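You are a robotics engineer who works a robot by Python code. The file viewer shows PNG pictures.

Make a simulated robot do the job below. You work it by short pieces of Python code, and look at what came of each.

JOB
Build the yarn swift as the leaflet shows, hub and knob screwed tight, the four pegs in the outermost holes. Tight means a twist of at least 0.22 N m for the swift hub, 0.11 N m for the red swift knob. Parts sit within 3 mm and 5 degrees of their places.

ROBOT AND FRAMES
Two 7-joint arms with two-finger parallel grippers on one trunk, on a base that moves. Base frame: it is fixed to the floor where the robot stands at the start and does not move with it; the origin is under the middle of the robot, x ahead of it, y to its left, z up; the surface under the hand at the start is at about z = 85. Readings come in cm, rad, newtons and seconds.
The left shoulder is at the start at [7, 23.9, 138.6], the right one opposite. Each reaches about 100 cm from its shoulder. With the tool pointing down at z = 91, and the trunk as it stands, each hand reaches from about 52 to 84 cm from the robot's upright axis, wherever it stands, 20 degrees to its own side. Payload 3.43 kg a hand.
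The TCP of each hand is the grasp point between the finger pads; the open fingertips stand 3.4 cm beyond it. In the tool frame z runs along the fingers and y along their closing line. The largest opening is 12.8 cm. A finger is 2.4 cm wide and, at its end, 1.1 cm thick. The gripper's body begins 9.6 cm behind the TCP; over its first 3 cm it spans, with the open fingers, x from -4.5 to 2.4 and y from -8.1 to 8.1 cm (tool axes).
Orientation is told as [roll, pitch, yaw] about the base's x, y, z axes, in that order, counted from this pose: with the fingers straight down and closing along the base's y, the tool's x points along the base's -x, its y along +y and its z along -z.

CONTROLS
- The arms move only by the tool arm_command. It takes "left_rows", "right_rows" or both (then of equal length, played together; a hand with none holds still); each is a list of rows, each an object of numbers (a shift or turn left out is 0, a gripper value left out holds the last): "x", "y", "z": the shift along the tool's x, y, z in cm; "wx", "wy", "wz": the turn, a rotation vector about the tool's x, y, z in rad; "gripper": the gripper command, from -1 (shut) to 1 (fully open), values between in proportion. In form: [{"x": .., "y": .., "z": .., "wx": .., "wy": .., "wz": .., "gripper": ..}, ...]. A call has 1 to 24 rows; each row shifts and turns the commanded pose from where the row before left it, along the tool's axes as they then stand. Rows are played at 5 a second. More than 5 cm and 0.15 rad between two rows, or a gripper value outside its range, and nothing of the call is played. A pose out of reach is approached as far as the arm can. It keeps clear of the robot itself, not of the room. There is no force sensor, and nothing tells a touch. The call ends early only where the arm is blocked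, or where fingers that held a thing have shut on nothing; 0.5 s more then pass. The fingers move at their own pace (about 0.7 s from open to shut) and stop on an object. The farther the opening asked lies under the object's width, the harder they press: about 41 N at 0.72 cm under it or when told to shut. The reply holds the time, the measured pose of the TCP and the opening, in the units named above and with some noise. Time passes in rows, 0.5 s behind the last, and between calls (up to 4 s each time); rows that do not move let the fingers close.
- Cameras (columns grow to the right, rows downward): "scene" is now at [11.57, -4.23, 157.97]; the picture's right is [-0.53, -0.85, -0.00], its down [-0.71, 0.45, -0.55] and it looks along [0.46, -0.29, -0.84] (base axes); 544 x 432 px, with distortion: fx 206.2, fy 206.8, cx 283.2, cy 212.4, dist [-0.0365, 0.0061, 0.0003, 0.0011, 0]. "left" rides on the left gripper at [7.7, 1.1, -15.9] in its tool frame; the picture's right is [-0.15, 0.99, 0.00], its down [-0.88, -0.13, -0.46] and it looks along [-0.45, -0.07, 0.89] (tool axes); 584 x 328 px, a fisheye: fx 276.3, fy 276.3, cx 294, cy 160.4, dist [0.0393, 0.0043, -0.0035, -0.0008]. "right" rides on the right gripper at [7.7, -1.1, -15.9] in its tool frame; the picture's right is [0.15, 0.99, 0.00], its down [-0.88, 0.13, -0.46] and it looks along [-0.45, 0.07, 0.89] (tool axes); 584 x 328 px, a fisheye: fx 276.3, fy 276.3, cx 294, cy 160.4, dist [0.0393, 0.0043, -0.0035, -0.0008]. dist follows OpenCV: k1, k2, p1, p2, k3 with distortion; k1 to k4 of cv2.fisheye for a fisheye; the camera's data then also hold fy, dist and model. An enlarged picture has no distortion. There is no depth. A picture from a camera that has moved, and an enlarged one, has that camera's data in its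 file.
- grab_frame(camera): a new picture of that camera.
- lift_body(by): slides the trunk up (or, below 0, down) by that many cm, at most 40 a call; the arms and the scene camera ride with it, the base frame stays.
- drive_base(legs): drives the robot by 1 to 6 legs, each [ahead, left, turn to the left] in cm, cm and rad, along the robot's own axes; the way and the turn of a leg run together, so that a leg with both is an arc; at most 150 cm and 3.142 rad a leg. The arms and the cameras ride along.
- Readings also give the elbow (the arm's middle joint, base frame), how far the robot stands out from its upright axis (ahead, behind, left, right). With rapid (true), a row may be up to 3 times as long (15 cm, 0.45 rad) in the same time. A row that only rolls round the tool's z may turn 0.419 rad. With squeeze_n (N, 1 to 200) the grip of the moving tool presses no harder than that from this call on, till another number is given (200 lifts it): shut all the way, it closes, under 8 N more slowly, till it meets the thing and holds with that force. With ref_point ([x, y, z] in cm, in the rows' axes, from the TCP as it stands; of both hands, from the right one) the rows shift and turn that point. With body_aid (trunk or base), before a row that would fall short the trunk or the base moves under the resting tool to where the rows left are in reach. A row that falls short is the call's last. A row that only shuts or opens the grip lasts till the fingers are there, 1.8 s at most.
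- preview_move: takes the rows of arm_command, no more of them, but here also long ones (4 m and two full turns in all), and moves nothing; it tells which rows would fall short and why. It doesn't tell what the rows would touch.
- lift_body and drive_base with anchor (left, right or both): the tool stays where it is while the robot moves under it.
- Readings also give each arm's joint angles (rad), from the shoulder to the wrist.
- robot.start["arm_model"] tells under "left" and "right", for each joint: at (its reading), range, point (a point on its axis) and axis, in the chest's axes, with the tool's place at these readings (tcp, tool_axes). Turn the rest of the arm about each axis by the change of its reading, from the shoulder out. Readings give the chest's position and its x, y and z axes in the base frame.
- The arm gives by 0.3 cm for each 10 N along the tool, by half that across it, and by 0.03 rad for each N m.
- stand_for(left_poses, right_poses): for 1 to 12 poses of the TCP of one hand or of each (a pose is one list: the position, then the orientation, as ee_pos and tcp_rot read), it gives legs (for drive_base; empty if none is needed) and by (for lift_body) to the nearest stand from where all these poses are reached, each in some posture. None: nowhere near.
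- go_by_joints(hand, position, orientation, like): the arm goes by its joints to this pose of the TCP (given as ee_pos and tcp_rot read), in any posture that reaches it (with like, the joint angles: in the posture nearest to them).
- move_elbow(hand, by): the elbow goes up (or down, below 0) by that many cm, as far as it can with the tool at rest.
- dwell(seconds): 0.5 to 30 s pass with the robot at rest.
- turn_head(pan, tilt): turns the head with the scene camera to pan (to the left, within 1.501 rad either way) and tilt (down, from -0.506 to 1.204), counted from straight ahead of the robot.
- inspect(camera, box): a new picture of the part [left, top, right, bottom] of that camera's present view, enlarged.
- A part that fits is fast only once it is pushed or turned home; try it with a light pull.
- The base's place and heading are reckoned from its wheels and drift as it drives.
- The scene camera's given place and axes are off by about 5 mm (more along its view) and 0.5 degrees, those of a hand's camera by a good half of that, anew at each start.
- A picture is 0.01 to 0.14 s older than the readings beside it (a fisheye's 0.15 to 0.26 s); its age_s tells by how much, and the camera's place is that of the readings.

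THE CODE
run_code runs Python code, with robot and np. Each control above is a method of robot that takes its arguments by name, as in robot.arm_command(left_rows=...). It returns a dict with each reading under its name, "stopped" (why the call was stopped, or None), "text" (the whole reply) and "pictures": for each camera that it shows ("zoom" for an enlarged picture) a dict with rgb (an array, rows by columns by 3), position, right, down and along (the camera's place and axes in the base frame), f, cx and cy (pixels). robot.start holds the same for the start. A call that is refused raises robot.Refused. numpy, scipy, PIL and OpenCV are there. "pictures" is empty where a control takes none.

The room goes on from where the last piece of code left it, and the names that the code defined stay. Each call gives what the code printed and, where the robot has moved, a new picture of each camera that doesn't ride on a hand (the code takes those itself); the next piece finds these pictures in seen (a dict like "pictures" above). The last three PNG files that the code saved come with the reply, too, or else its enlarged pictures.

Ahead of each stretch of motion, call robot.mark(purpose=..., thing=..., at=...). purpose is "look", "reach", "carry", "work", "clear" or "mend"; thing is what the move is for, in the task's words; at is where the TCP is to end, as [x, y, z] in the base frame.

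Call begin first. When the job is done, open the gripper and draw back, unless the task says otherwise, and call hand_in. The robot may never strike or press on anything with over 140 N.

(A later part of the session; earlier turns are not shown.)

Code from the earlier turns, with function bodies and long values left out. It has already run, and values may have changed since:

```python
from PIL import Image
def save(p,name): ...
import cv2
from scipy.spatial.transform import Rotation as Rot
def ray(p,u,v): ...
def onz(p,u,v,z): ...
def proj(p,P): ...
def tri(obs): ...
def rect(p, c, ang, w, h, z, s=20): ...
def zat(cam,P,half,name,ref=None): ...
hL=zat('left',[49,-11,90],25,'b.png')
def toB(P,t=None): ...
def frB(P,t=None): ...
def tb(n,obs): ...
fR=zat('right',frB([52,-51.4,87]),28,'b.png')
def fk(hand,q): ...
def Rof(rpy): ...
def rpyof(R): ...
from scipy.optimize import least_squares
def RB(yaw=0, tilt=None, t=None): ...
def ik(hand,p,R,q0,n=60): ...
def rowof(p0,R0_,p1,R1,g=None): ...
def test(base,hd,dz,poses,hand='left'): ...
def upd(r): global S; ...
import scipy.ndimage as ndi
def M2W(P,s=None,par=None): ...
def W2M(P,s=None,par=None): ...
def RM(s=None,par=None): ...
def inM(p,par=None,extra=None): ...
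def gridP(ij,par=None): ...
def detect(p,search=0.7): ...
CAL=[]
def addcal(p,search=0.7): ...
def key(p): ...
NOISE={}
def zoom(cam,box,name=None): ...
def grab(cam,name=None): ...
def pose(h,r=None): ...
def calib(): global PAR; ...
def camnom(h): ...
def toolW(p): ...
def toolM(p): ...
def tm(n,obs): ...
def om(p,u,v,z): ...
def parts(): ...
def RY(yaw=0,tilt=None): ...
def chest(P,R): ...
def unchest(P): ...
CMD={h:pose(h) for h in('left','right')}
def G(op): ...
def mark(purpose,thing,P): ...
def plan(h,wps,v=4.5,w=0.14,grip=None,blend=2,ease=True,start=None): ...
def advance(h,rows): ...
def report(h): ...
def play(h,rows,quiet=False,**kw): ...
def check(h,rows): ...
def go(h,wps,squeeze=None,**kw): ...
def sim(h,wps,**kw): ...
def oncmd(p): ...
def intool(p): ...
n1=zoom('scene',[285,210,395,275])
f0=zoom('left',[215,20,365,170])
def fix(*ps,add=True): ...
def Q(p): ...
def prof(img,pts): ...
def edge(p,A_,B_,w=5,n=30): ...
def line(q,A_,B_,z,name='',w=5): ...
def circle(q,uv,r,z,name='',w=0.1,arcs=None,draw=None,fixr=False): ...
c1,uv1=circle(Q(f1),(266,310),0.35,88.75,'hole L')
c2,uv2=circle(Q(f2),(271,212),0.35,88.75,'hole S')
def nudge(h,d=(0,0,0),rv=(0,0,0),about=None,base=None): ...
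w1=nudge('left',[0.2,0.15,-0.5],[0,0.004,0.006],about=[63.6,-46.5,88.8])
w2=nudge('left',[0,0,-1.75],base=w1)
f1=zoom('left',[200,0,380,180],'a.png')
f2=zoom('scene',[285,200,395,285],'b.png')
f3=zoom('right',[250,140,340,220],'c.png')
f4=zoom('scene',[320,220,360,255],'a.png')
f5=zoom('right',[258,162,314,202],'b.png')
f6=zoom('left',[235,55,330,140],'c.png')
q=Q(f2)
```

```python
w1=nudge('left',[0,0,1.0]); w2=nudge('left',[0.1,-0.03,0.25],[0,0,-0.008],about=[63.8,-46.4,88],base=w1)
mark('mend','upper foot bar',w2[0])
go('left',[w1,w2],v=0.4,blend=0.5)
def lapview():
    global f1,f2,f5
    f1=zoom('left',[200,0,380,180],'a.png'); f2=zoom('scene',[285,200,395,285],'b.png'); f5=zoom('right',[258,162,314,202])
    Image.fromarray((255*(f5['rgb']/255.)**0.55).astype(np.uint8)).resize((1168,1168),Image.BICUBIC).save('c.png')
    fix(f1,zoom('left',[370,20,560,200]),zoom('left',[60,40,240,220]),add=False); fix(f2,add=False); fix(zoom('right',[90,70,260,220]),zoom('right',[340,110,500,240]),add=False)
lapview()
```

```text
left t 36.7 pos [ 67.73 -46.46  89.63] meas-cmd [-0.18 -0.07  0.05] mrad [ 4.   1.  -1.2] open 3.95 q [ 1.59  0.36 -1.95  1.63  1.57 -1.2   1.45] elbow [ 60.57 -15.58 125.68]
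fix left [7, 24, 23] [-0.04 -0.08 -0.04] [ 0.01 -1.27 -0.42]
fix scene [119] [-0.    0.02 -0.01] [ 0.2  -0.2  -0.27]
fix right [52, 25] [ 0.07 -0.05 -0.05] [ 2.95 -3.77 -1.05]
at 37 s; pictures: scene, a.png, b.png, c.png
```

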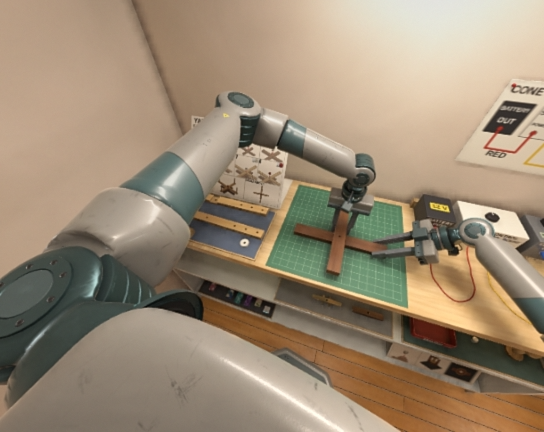

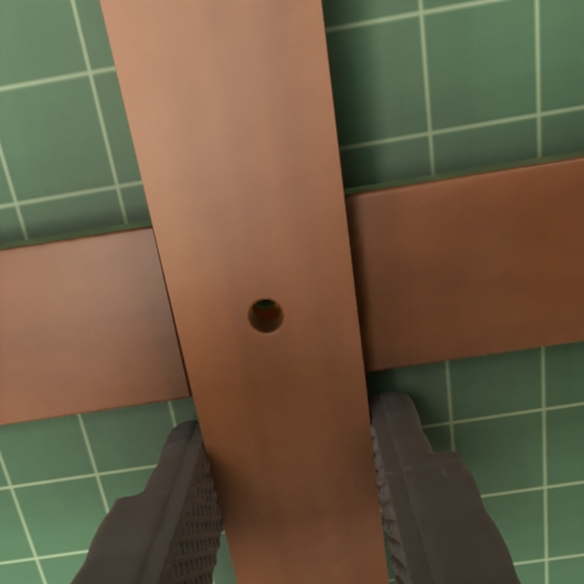

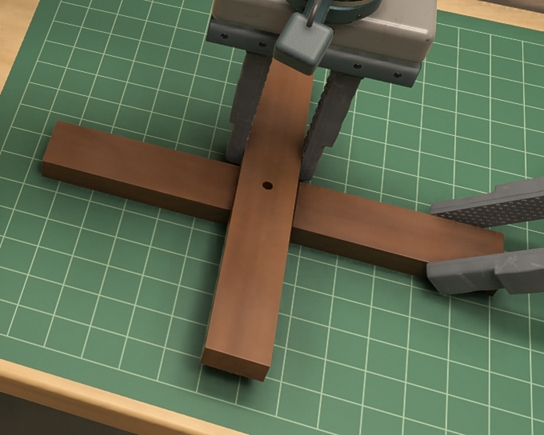

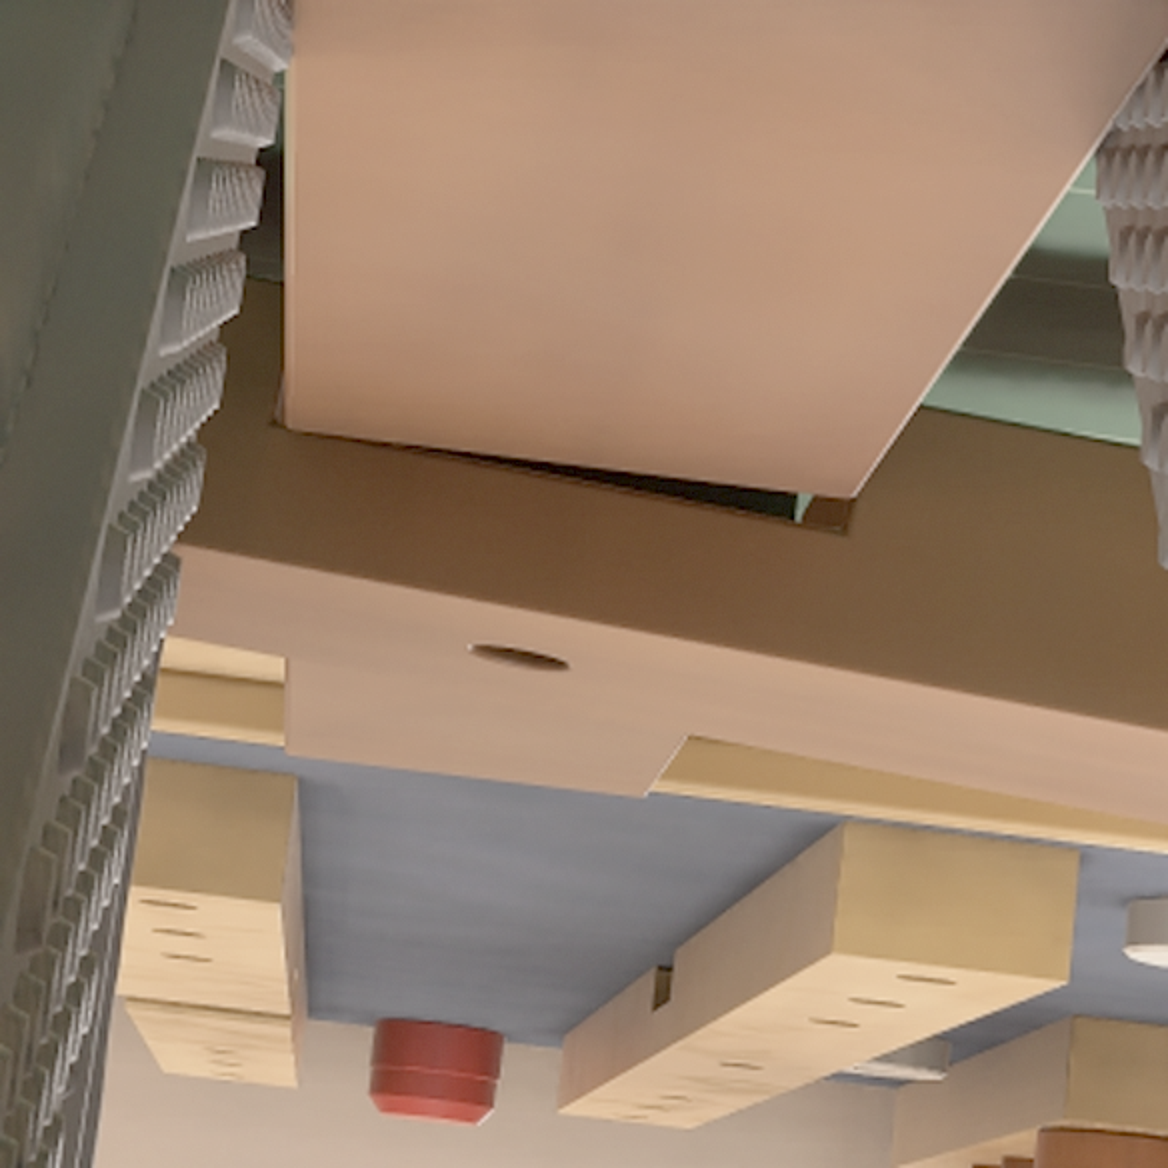

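```python
lapview()
def lapmeas(uvL,uvS,uvR):
    _,u1=circle(Q(f1),uvL,0.37,87.9,'hole L'); _,u2=circle(Q(f2),uvS,0.37,87.9,'hole S')
    return tm('hole',[(f1,*u1),(f2,*u2),(f5,*uvR)])
H=lapmeas((266,316),(267,186),(259.5,328))
q=Q(f2); line(q,(60,124),(225,159),86.87,'far L'); line(q,(305,180),(420,208),86.87,'far R');line(q,(46,163),(225,203),86.87,'near L')
def onplane(q,uv,P0,n):
    o,d=ray(q,*uv); return o+d*((P0-o)@n)/(d@n)
q=Q(f1); e1=edge(q,(102,5),(232,570)); e2=edge(q,(323,5),(385,570))
for tl in(0.03,0.05,0.07,0.09):
    n=np.array([np.sin(tl),0,np.cos(tl)])
    print(tl,[onplane(q,u,H,n) for u in (*e1,*e2)])
```

```text
fix left [7, 24, 23] [-0.04 -0.08 -0.04] [ 0.01 -1.27 -0.42]
fix scene [119] [-0.    0.02 -0.01] [ 0.2  -0.2  -0.27]
fix right [52, 25] [ 0.07 -0.05 -0.05] [ 2.95 -3.78 -1.05]
hole L [ 63.825 -46.375  87.9  ] dia 0.749 med res 0.007 px [265.4 315.8]
hole S [ 63.902 -46.391  87.9  ] dia 0.658 med res 0.016 px [267.3 185.3]
hole [ 63.78 -46.37  88.07] [0.01, 0.01, 0.0]
far L [ 65.84 -30.78  86.87] [ 65.79 -43.21  86.87] ang -0.0039
far R [ 66.38 -49.03  86.87] [ 66.39 -57.02  86.87] ang 0.0011
near L [ 61.82 -30.8   86.87] [ 61.76 -43.85  86.87] ang -0.0047
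0.03 [array([ 57.71, -48.37,  88.25]), array([ 70.11, -48.33,  87.88]), array([ 58.33, -44.33,  88.23]), array([ 70.74, -44.39,  87.86])]
0.05 [array([ 57.73, -48.35,  88.37]), array([ 70.19, -48.36,  87.74]), array([ 58.34, -44.33,  88.34]), array([ 70.83, -44.38,  87.71])]
0.07 [array([ 57.75, -48.32,  88.49]), array([ 70.26, -48.38,  87.61]), array([ 58.35, -44.34,  88.45]), array([ 70.92, -44.38,  87.57])]
0.09 [array([ 57.77, -48.3 ,  88.61]), array([ 70.34, -48.41,  87.47]), array([ 58.37, -44.34,  88.55]), array([ 71.01, -44.37,  87.41])]
at 37 s; pictures: a.png, b.png, c.png
```

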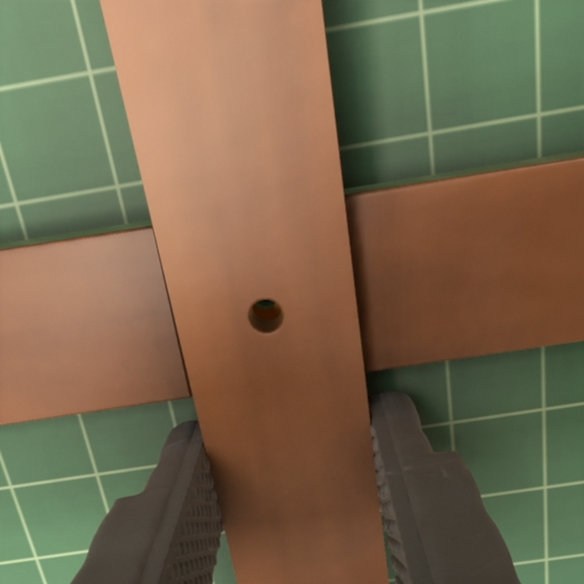

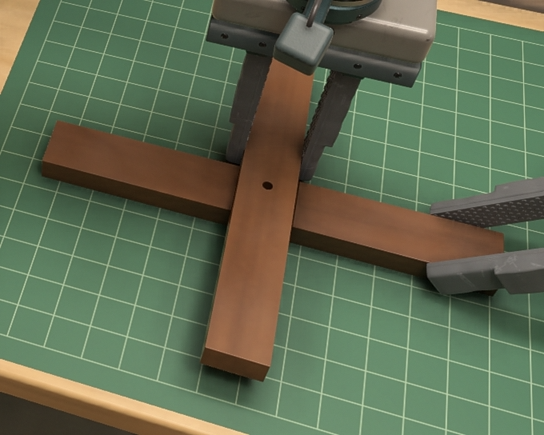

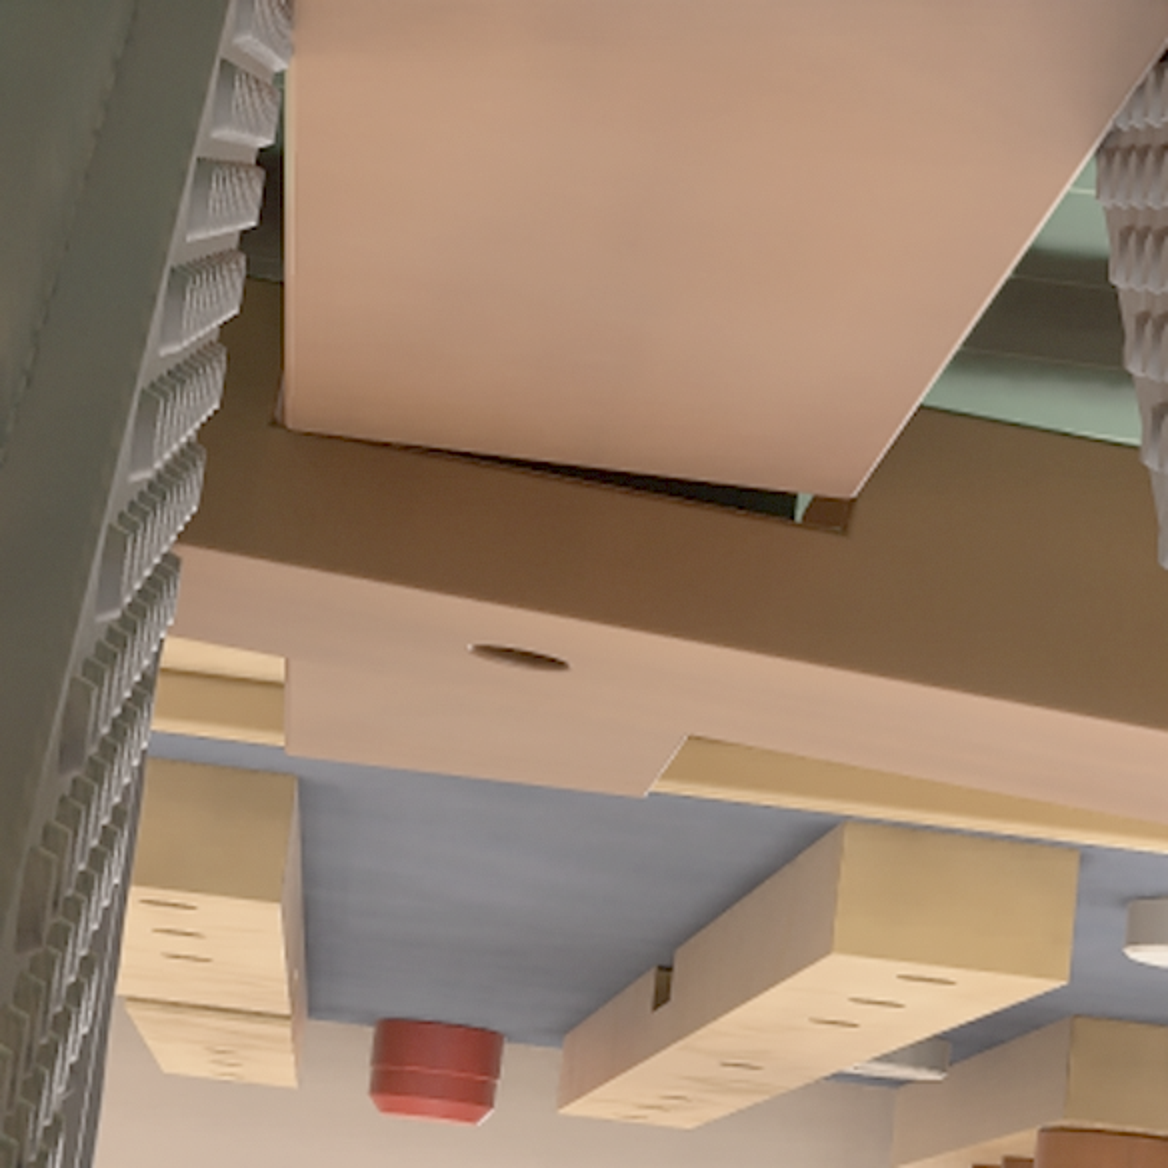

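```python
def settle(t=0.5): upd(robot.dwell(seconds=t))
settle(); report('left'); report('right')
lapview()
H=lapmeas((266,316),(267,186),(259.5,328))
for z in(86.87,87.2):
    q=Q(f2); line(q,(120,138),(225,159),z,'S far L'); line(q,(120,180),(225,203),z,'S near L')
    q=Q(f1); line(q,(380,370),(580,341),z,'L far L'); line(q,(365,194),(580,160),z,'L near L')
```

```text
left t 37.2 pos [ 67.68 -46.47  89.59] meas-cmd [-0.23 -0.08  0.01] mrad [ 2.  -2.   1.8] open 3.95 q [ 1.59  0.36 -1.95  1.63  1.57 -1.2   1.45] elbow [ 59.96 -15.58 125.7 ]
right t 37.2 pos [ 63.56 -60.95  88.4 ] meas-cmd [0.06 0.   0.05] mrad [-1.   2.  -5.7] open 3.94 q [ 0.86  0.61 -1.01  1.56  1.74 -1.2  -1.11] elbow [ 33.15 -94.61 103.47]
fix left [7, 24, 23] [-0.06 -0.08 -0.04] [ 0.04 -0.15 -1.59]
fix scene [125] [ 0.01  0.01 -0.  ] [ 0.1  -0.17 -0.28]
fix right [39, 24] [ 0.07 -0.15  0.05] [ 0.97 -0.39  0.2 ]
hole L [ 63.771 -46.388  87.9  ] dia 0.747 med res 0.007 px [265.4 315.9]
hole S [ 63.814 -46.405  87.9  ] dia 0.654 med res 0.016 px [267.3 186.3]
hole [ 63.75 -46.39  88.  ] [0.01, 0.01, 0.01]
S far L [ 65.68 -35.44  86.87] [ 65.68 -43.22  86.87] ang -0.0007
S near L [ 61.63 -36.34  86.87] [ 61.75 -43.85  86.87] ang 0.0153
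L far L [ 65.64 -43.95  86.87] [ 65.67 -39.16  86.87] ang -0.0065
L near L [ 61.68 -43.85  86.87] [ 61.67 -39.19  86.87] ang 0.0025
S far L [ 65.43 -35.47  87.2 ] [ 65.42 -43.21  87.2 ] ang -0.0007
S near L [ 61.4  -36.37  87.2 ] [ 61.52 -43.84  87.2 ] ang 0.0153
L far L [ 65.54 -43.97  87.2 ] [ 65.57 -39.26  87.2 ] ang -0.0065
L near L [ 61.66 -43.87  87.2 ] [ 61.64 -39.29  87.2 ] ang 0.0025
at 37 s; pictures: scene, a.png, b.png, c.png
```

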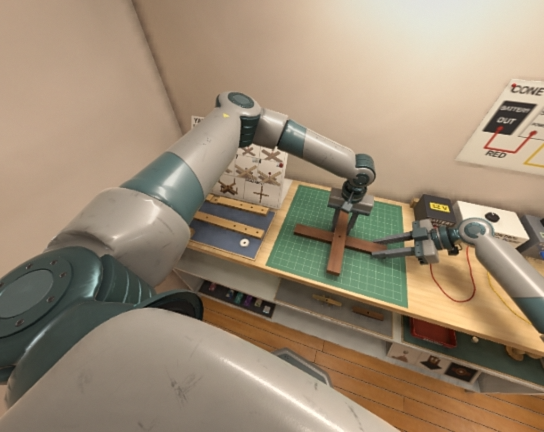

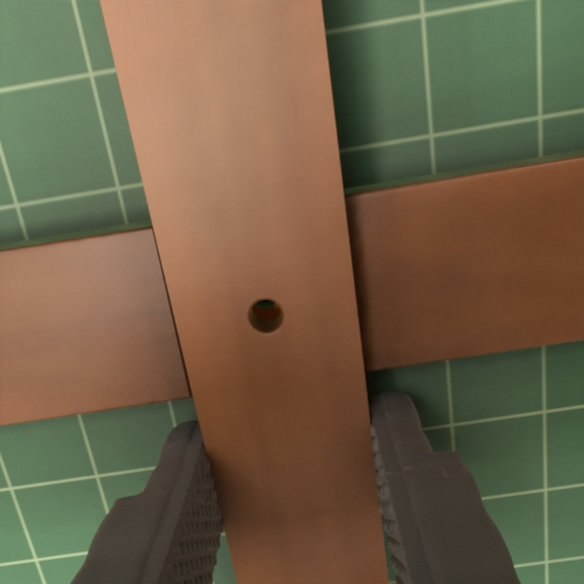

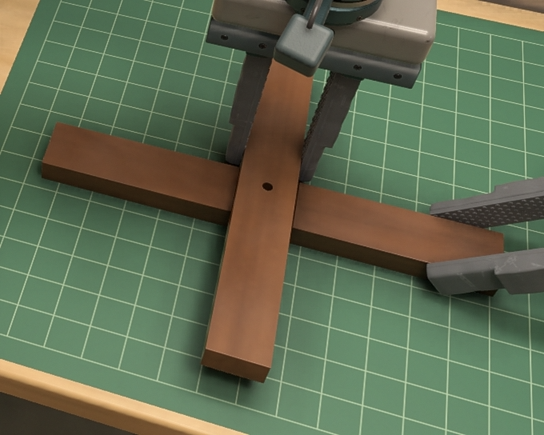

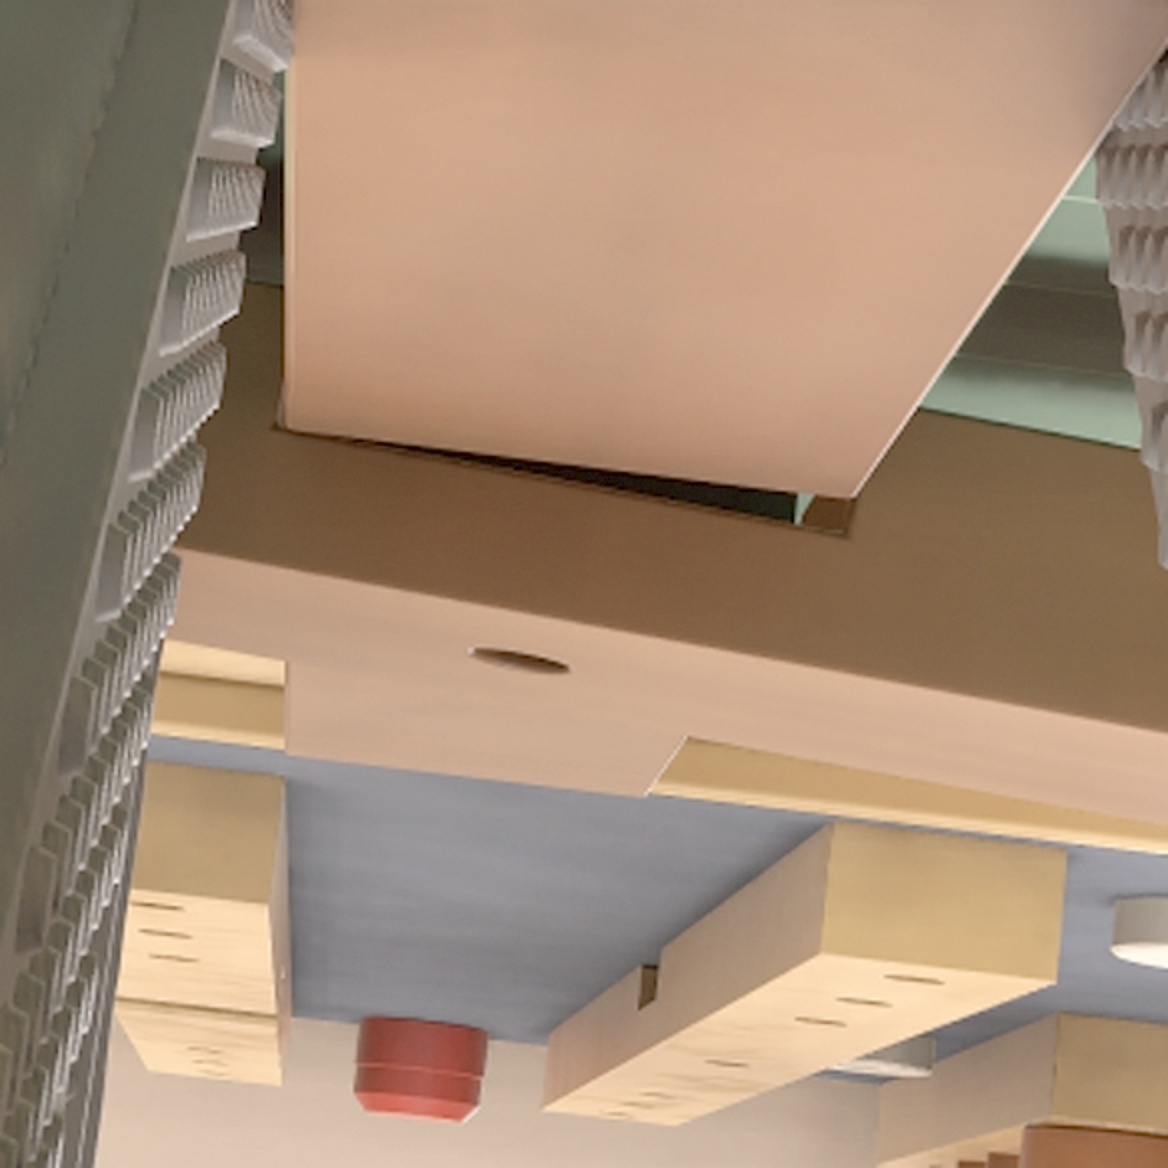

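```python
F=np.array([65.86,-46.35,85.87])
w1=nudge('left',[0.1,0,0.25],[0,-0.018,0],about=F); w2=nudge('left',[0.2,0,0],base=w1); w3=nudge('left',[0,0,-0.38],base=w2); w4=nudge('left',[-0.38,0,0],base=w3)
F=F+[-0.08,0,-0.13]
def steps(h,wps,n=1):
    rows=[]; cur=CMD[h]
    for i,(P,R) in enumerate(wps):
        k=n[i] if isinstance(n,(list,tuple)) else n; p0,R0_=cur; rv=Rot.from_matrix(R0_.T@R).as_rotvec()
        for j in range(1,k+1):
            nx=(p0+(P-p0)*j/k,R0_@Rot.from_rotvec(rv*j/k).as_matrix()); rows.append(rowof(*cur,*nx)); cur=nx
    return rows
mark('mend','upper foot bar',w4[0])
play('left',steps('left',[w1,w2,w3,w4],[1,1,2,2])+[{},{}])
lapview()
H=lapmeas((266,316),(267,186),(259.5,322))
```

```text
left t 39.5 pos [ 67.43 -46.51  89.47] meas-cmd [-0.33 -0.12 -0.02] mrad [-0.   1.  -0.2] open 3.95 q [ 1.59  0.36 -1.95  1.66  1.54 -1.19  1.48] elbow [ 60.44 -15.69 125.57]
fix left [7, 24, 22] [ 0.03 -0.05 -0.15] [ 1.09  0.56 -0.87]
fix scene [123] [-0.    0.01 -0.  ] [ 0.1  -0.16 -0.28]
fix right [55, 24] [-0.01 -0.07 -0.06] [ 0.49 -0.51  0.12]
hole L [ 63.66  -46.373  87.9  ] dia 0.747 med res 0.007 px [265.4 315.8]
hole S [ 63.654 -46.364  87.9  ] dia 0.671 med res 0.012 px [266.4 187.9]
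hole [ 63.68 -46.37  87.87] [0.01, 0.0, 0.01]
at 40 s; pictures: scene, a.png, b.png, c.png
```

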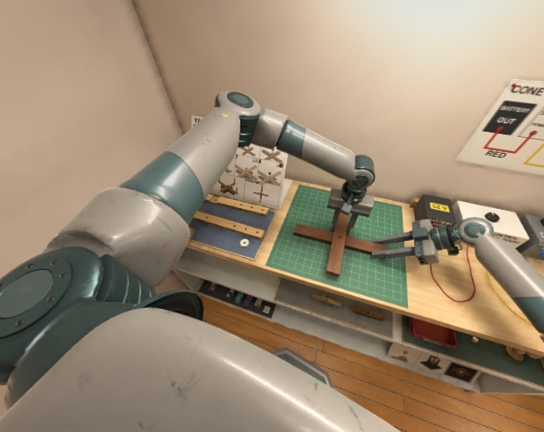

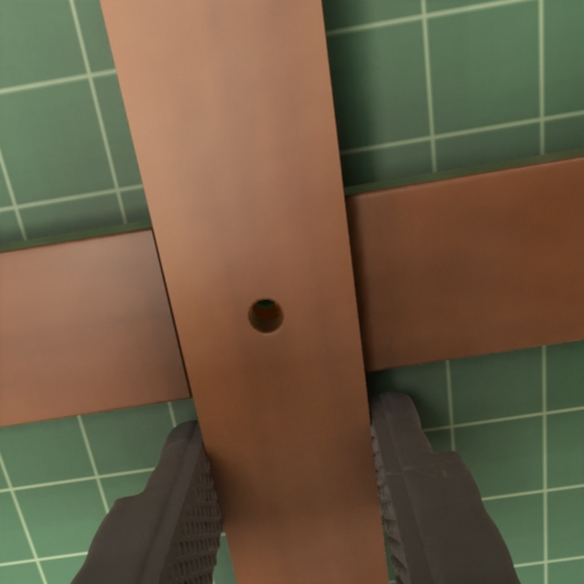

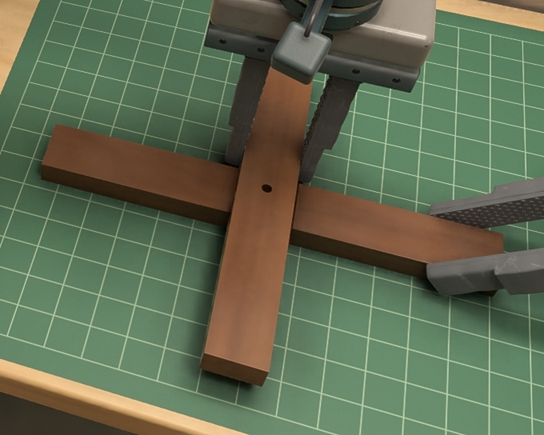

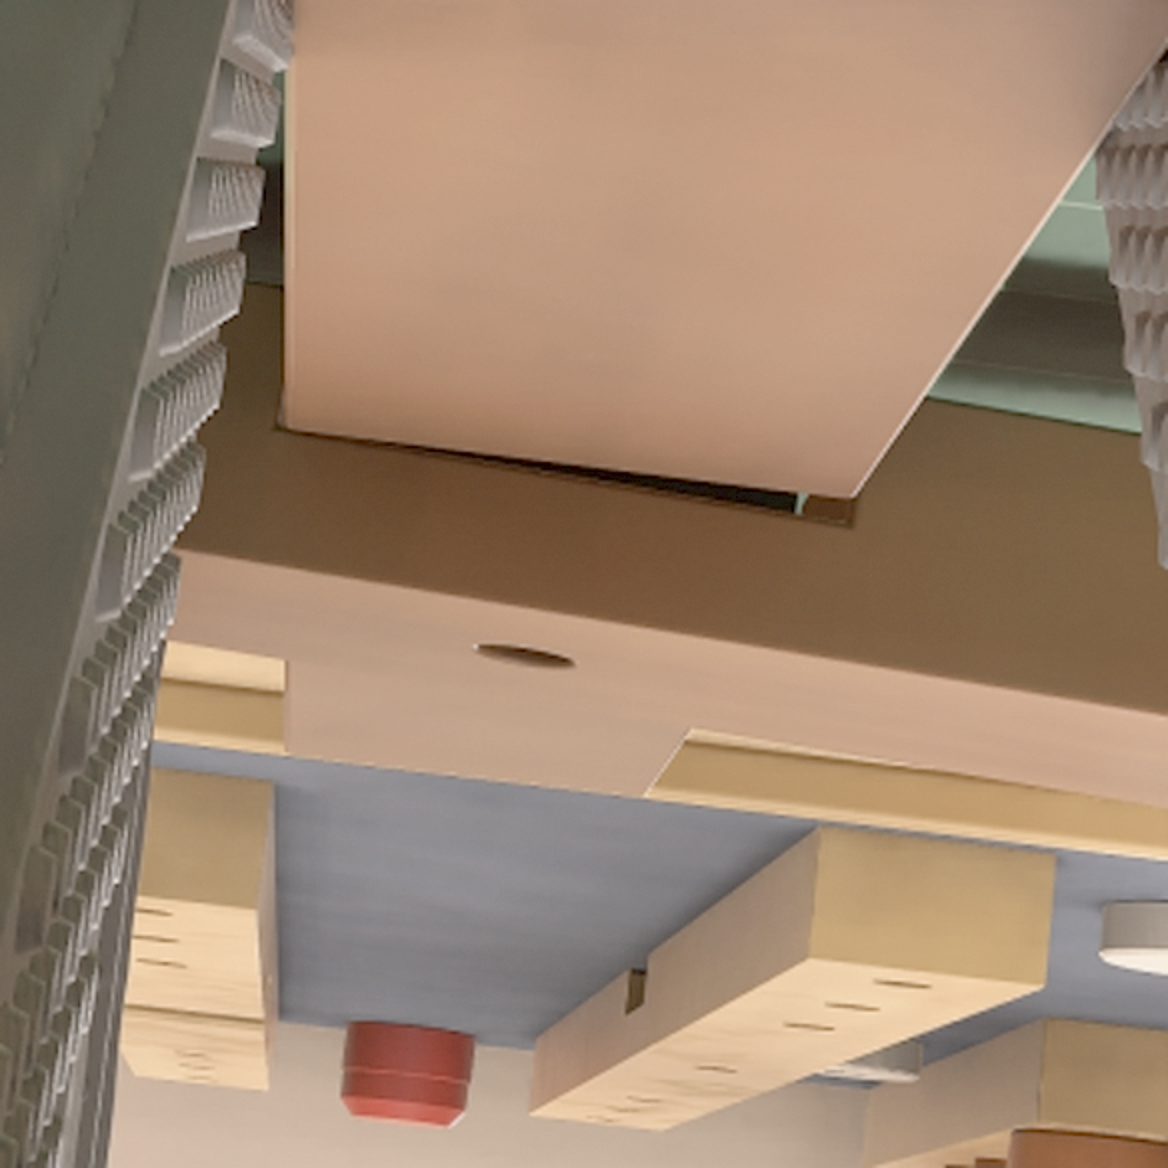

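```python
import os,glob
fs=sorted(glob.glob('*zoom.png')); print(fs[-50:])
ims=[np.array(Image.open(f).convert('RGB').resize((200,200))) for f in fs if 104<=int(f.split('_')[0])<=125]
print([f for f in fs if 104<=int(f.split('_')[0])<=125])
Image.fromarray(np.hstack(ims[:10])).save('a.png')
f4=zoom('scene',[326,226,354,252]); Image.fromarray((255*(f4['rgb']/255.)**0.6).astype(np.uint8)).resize((1088,870),Image.BICUBIC).save('b.png')
f6=zoom('left',[240,55,325,135]); Image.fromarray((255*(f6['rgb']/255.)**0.6).astype(np.uint8)).resize((1168,1168),Image.BICUBIC).save('c.png')
```

```text
[]
[]
Traceback (most recent call last):
  File "code38", line 6, in <module>
    Image.fromarray(np.hstack(ims[:10])).save('a.png')
                    ~~~~~~~~~^^^^^^^^^^
ValueError: need at least one array to concatenate
at 40 s; pictures: none, as the robot has not moved
```

```python
def big(p,name,box=None,g=0.6,k=2):
    im=Image.fromarray((255*(p['rgb']/255.)**g).astype(np.uint8))
    if box: im=im.crop(box)
    im.resize((int(im.width*k),int(im.height*k)),Image.BICUBIC).save(name)
big(hL,'a.png',(0,440,200,560),0.7,5)
f4=zoom('scene',[326,226,354,252]); big(f4,'b.png')
f6=zoom('left',[240,55,325,135]); big(f6,'c.png')
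```

```text
at 40 s; pictures: a.png, b.png, c.png
```

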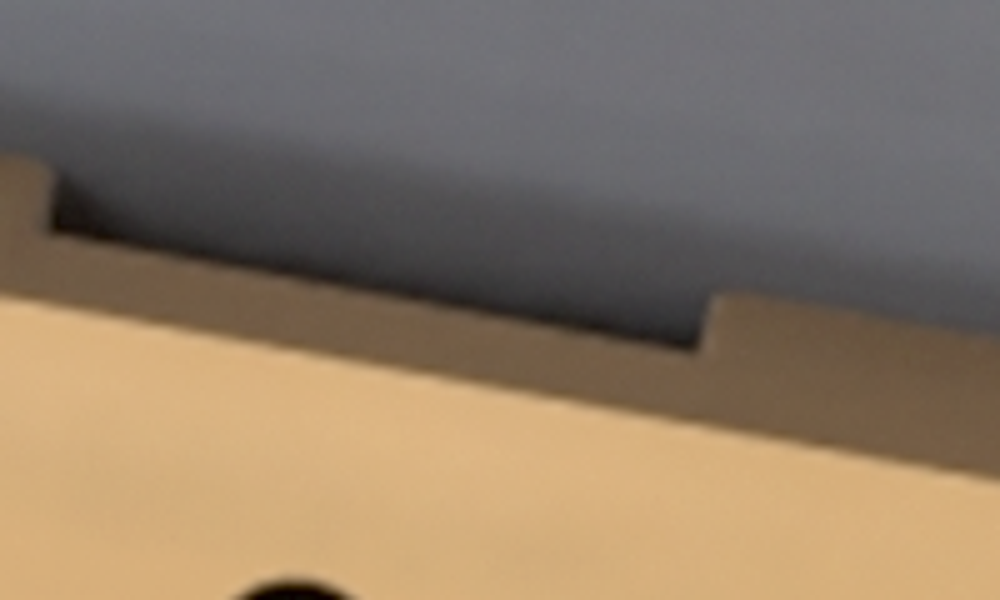

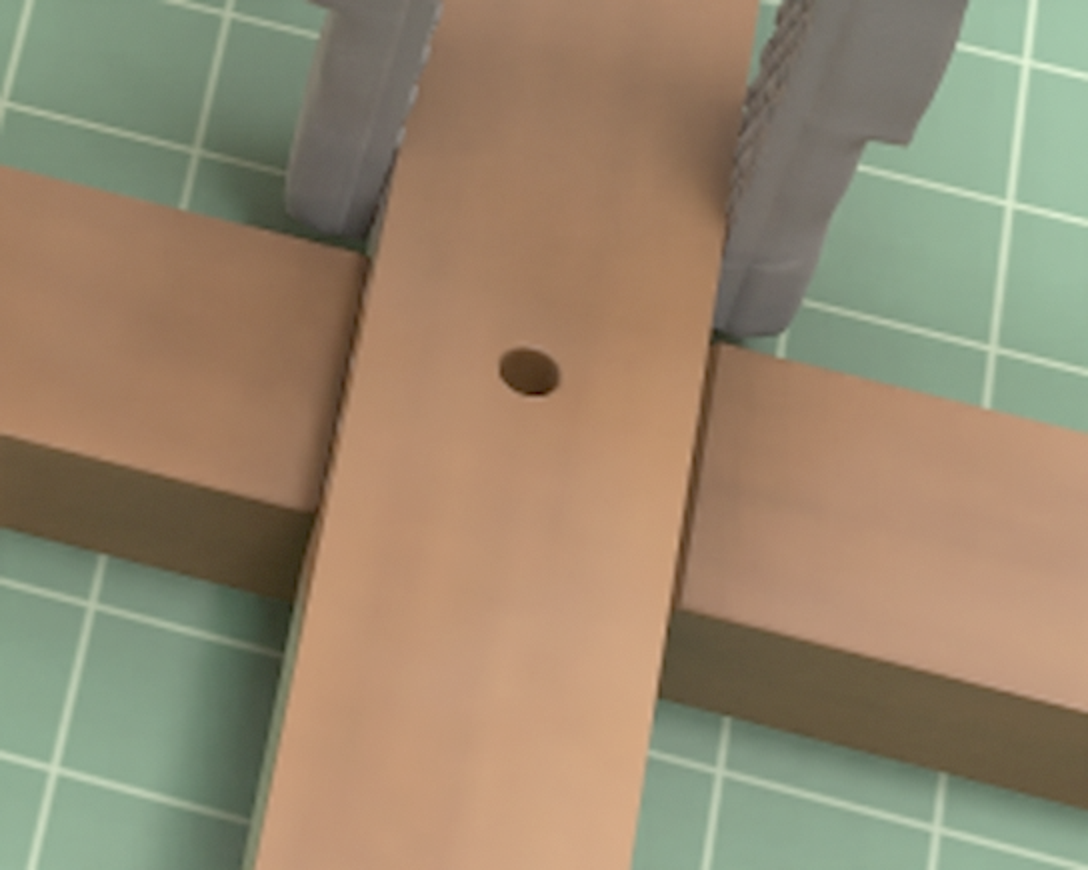

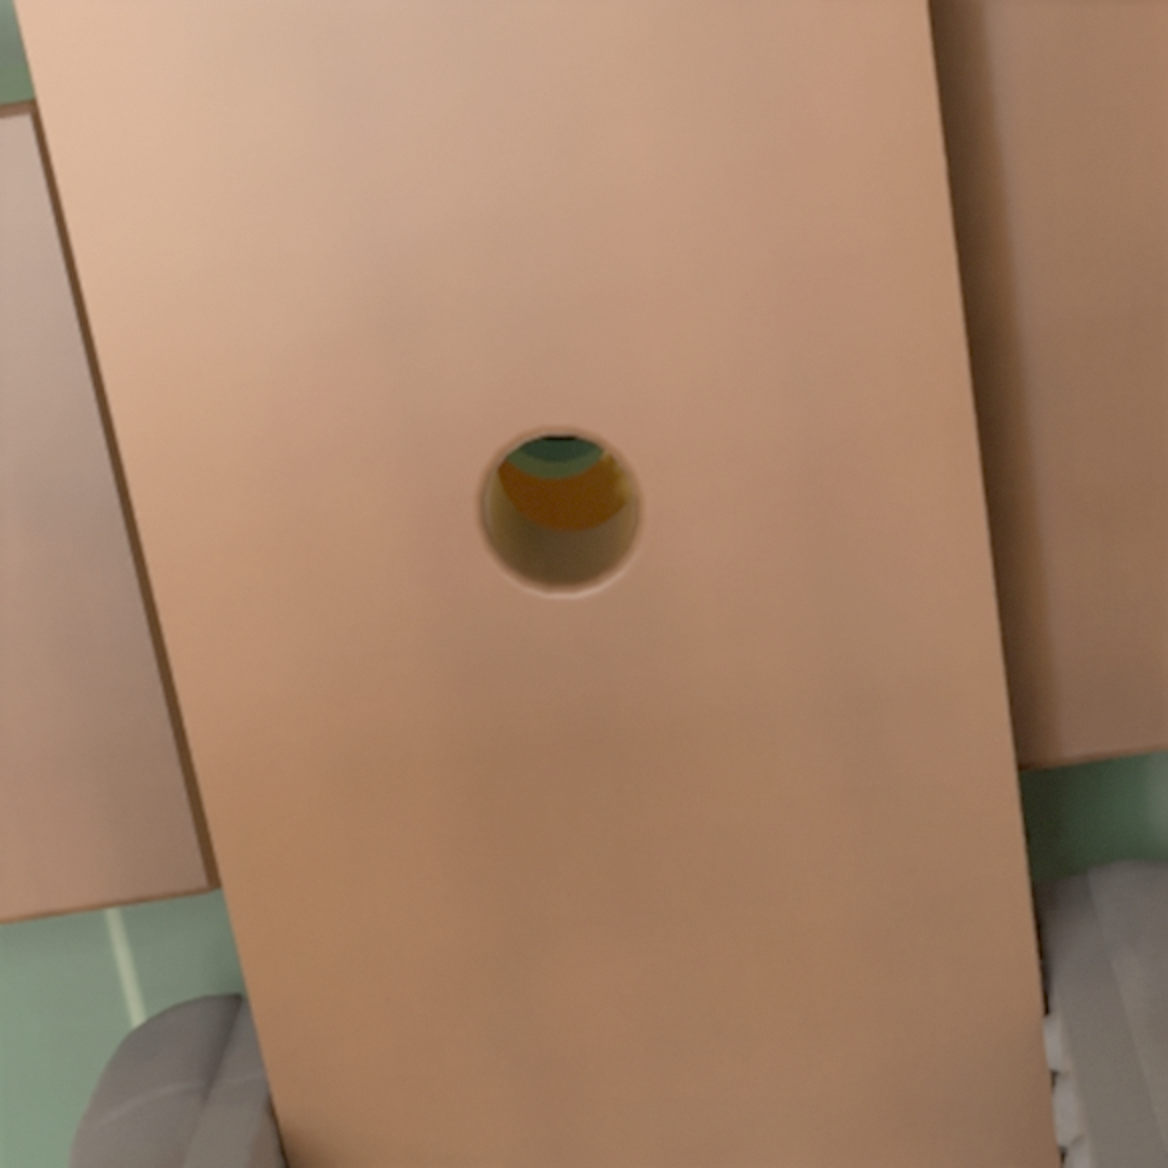

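```python
n=np.array([np.sin(0.05),0,np.cos(0.05)])
with np.printoptions(precision=3):
    q=Q(f4)
    for nm,A_,B_ in(('upper left',(220,5),(128,430)),('upper right',(378,5),(316,430))): print(nm,[onplane(q,u,H,n) for u in edge(q,A_,B_,3)])
    print('notch left',onz(q,182,128,86.87),onz(q,156,256,86.87),'right',onz(q,361,173,86.87),onz(q,341,305,86.87))
    line(q,(360,178),(341,300),86.87,'notch right',2)
    line(q,(5,85),(175,126),86.87,'far L');line(q,(5,219),(150,255),86.87,'near L');line(q,(5,266),(140,299),84.89,'near L bottom')
    line(q,(370,175),(540,215),86.87,'far R');line(q,(348,307),(540,355),86.87,'near R');line(q,(340,351),(540,402),84.89,'near R bottom')
    q=Q(f6)
    for nm,A_,B_ in(('upper left',(466,5),(520,460)),('upper right',(10,5),(120,490))): print(nm,[onplane(q,u,H,n) for u in edge(q,A_,B_,3)])
    line(q,(17,65),(102,435),86.87,'notch right',2)
    print('nut hole far edge',onz(q,277,240,85.8))
    q=Q(fR); line(q,(211,3),(159,210),86.87,'orig notch right top',3); line(q,(237,15),(192,217),85.8,'orig right floor',3);line(q,(433,130),(379,328),86.87,'orig left top',2)
    circle(q,(317,176),0.7,85.8,'nut'); circle(q,(317,176),0.35,85.8,'nut hole')
```

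```text
upper left [array([ 69.07 , -44.488,  87.601]), array([ 55.79 , -44.359,  88.266])]
upper right [array([ 70.355, -48.406,  87.537]), array([ 57.126, -48.373,  88.199])]
notch left [ 65.52  -44.304  86.87 ] [ 61.57  -44.305  86.87 ] right [ 65.514 -48.685  86.87 ] [ 61.545 -48.69   86.87 ]
notch right [ 65.353 -48.651  86.87 ] [ 61.682 -48.656  86.87 ] ang 0.0013
far L [ 65.532 -39.868  86.87 ] [ 65.55 -44.13  86.87] ang 0.0042
near L [ 61.543 -40.655  86.87 ] [ 61.564 -44.164  86.87 ] ang 0.0061
near L bottom [ 61.555 -40.916  84.89 ] [ 61.581 -44.246  84.89 ] ang 0.0076
far R [ 65.567 -48.905  86.87 ] [ 65.584 -52.949  86.87 ] ang 0.0042
near R [ 61.586 -48.857  86.87 ] [ 61.597 -53.273  86.87 ] ang 0.0025
near R bottom [ 61.598 -49.081  84.89 ] [ 61.601 -53.777  84.89 ] ang 0.0008
upper left [array([ 61.715, -44.358,  87.969]), array([ 66.085, -44.353,  87.75 ])]
upper right [array([ 61.107, -48.367,  87.999]), array([ 65.78 , -48.377,  87.766])]
notch right [ 61.719 -48.633  86.87 ] [ 65.455 -48.629  86.87 ] ang 0.0010
nut hole far edge [ 63.953 -46.53   85.8  ]
orig notch right top [ 49.961 -53.534  86.87 ] [ 53.765 -53.594  86.87 ] ang -0.0156
orig right floor [ 50.027 -53.621  85.8  ] [ 53.798 -53.619  85.8  ] ang 0.0006
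orig left top [ 49.969 -49.384  86.87 ] [ 53.759 -49.406  86.87 ] ang -0.0057
nut [ 51.913 -51.606  85.8  ] dia 1.402 med res 0.003 px [316.6 175.7]
nut hole [ 51.913 -51.605  85.8  ] dia 0.684 med res 0.002 px [316.7 175.7]
at 40 s; pictures: none, as the robot has not moved
```

```python
c=np.array([63.6+0.25,-46.3,86.3])
w1=nudge('left',[0,0,0.15],[0,-0.04,0.004],about=c); w2=nudge('left',[-0.02,-0.13,0],base=w1); w3=nudge('left',[0,0,-0.55],base=w2)
mark('work','upper foot bar',w3[0])
play('left',steps('left',[w1,w2,w2,w3],[2,1,1,4])+[{},{}])
lapview()
H=lapmeas((266,316),(266,190),(259.5,305))
```

```text
left t 41.6 pos [ 67.38 -46.57  89.08] meas-cmd [-0.23 -0.06 -0.16] mrad [ 2.9  4.  -0. ] open 3.96 q [ 1.59  0.36 -1.96  1.68  1.49 -1.18  1.53] elbow [ 60.39 -15.5  125.8 ]
fix left [7, 26, 21] [ 0.06  0.02 -0.14] [-0.18  0.2  -1.04]
fix scene [120] [0.01 0.01 0.  ] [-0.   -0.23 -0.26]
fix right [54, 24] [-0.04 -0.1  -0.04] [-0.64  1.53  0.21]
hole L [ 63.442 -46.402  87.9  ] dia 0.730 med res 0.007 px [265.5 316. ]
hole S [ 63.248 -46.38   87.9  ] dia 0.707 med res 0.009 px [265.9 192.6]
hole [ 63.56 -46.41  87.59] [0.04, 0.07, 0.11]
at 42 s; pictures: scene, a.png, b.png, c.png
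```

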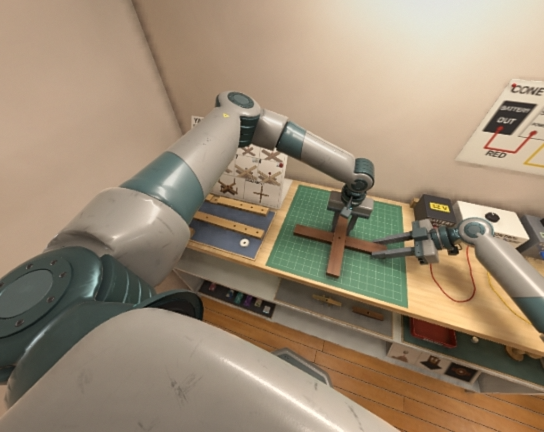

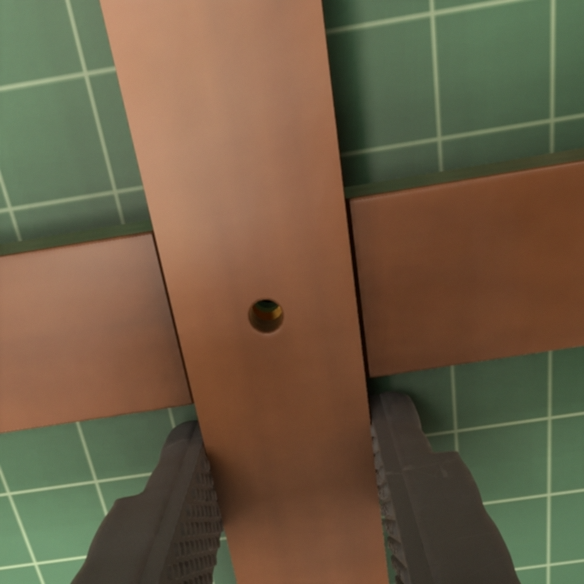

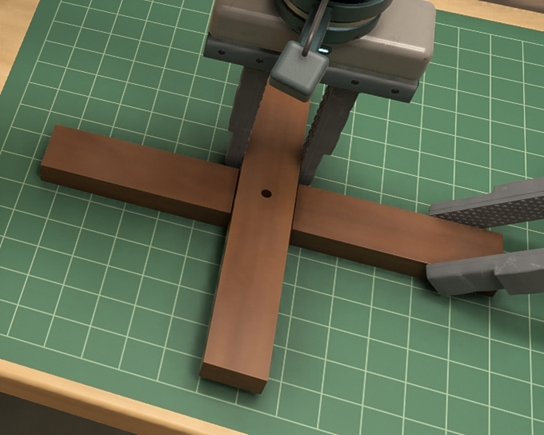

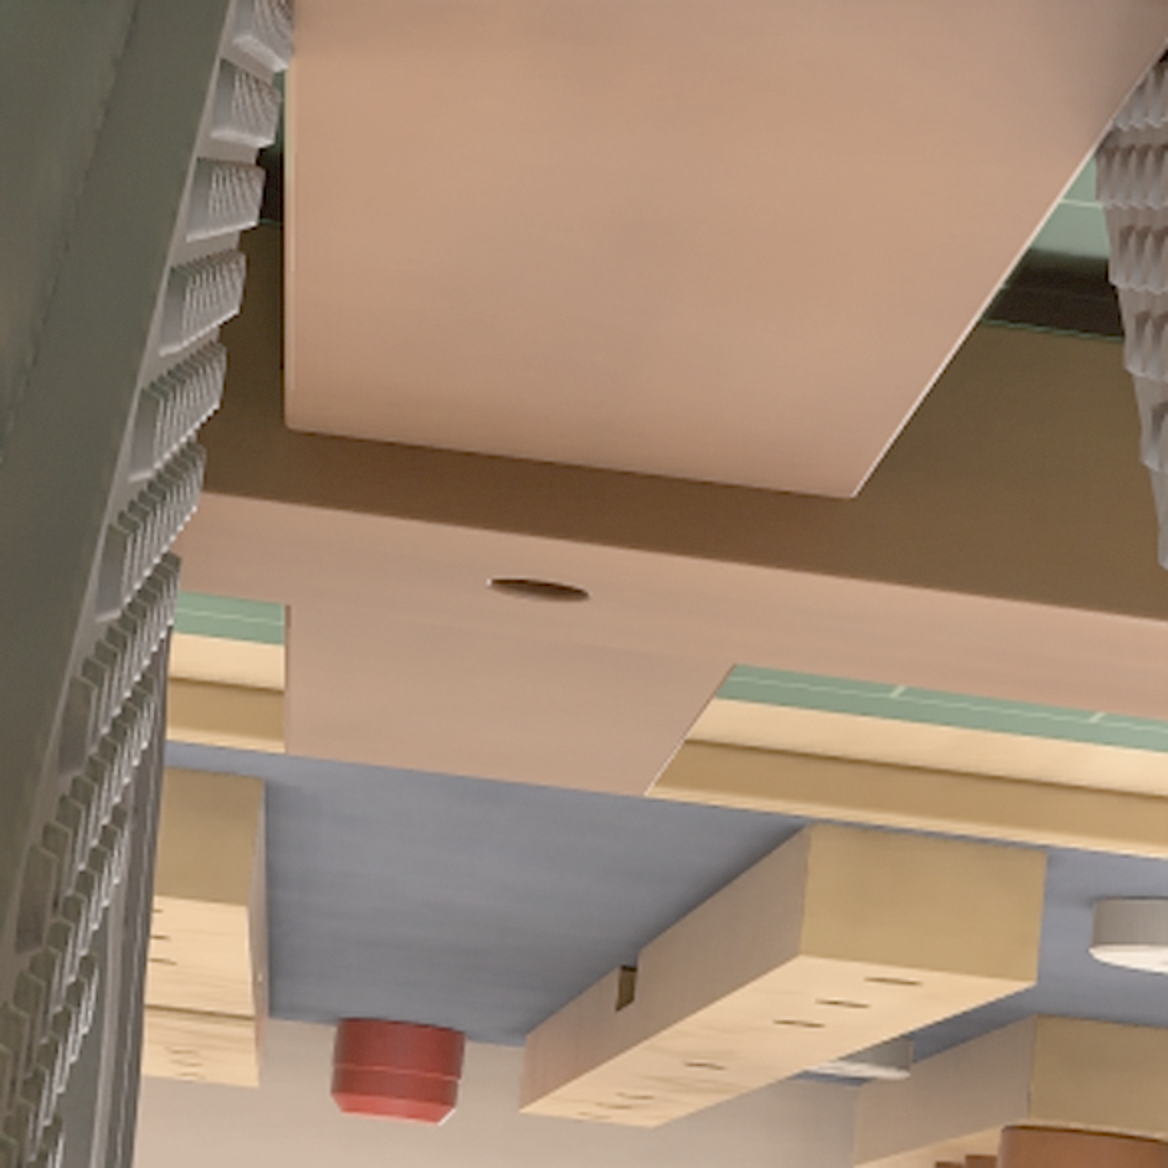

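```python
w1=nudge('left',[0,0,-0.8],[0,-0.01,0],about=c)
mark('work','upper foot bar',w1[0])
play('left',steps('left',[w1],4)+[{},{}])
lapview()
H=lapmeas((266,316),(266,197),(274,260))
```

```text
left t 42.9 pos [ 67.32 -46.49  88.63] meas-cmd [-0.26  0.01  0.15] mrad [1.9 8.  1.9] open 3.96 q [ 1.58  0.36 -1.97  1.68  1.47 -1.18  1.54] elbow [ 60.15 -15.46 125.42]
fix left [4, 28, 20] [-0.12 -0.1  -0.01] [ 0.81  2.78 -0.35]
fix scene [115] [ 0.01  0.01 -0.01] [ 0.08 -0.23 -0.24]
fix right [62, 24] [0.08 0.05 0.02] [0.15 0.77 1.01]
hole L [ 63.249 -46.346  87.9  ] dia 0.704 med res 0.005 px [265.3 315.9]
hole S [ 62.757 -46.331  87.9  ] dia 0.680 med res 0.011 px [264.2 197.8]
hole [ 63.51 -46.42  86.92] [0.0, 0.02, 0.01]
at 43 s; pictures: scene, a.png, b.png, c.png
```

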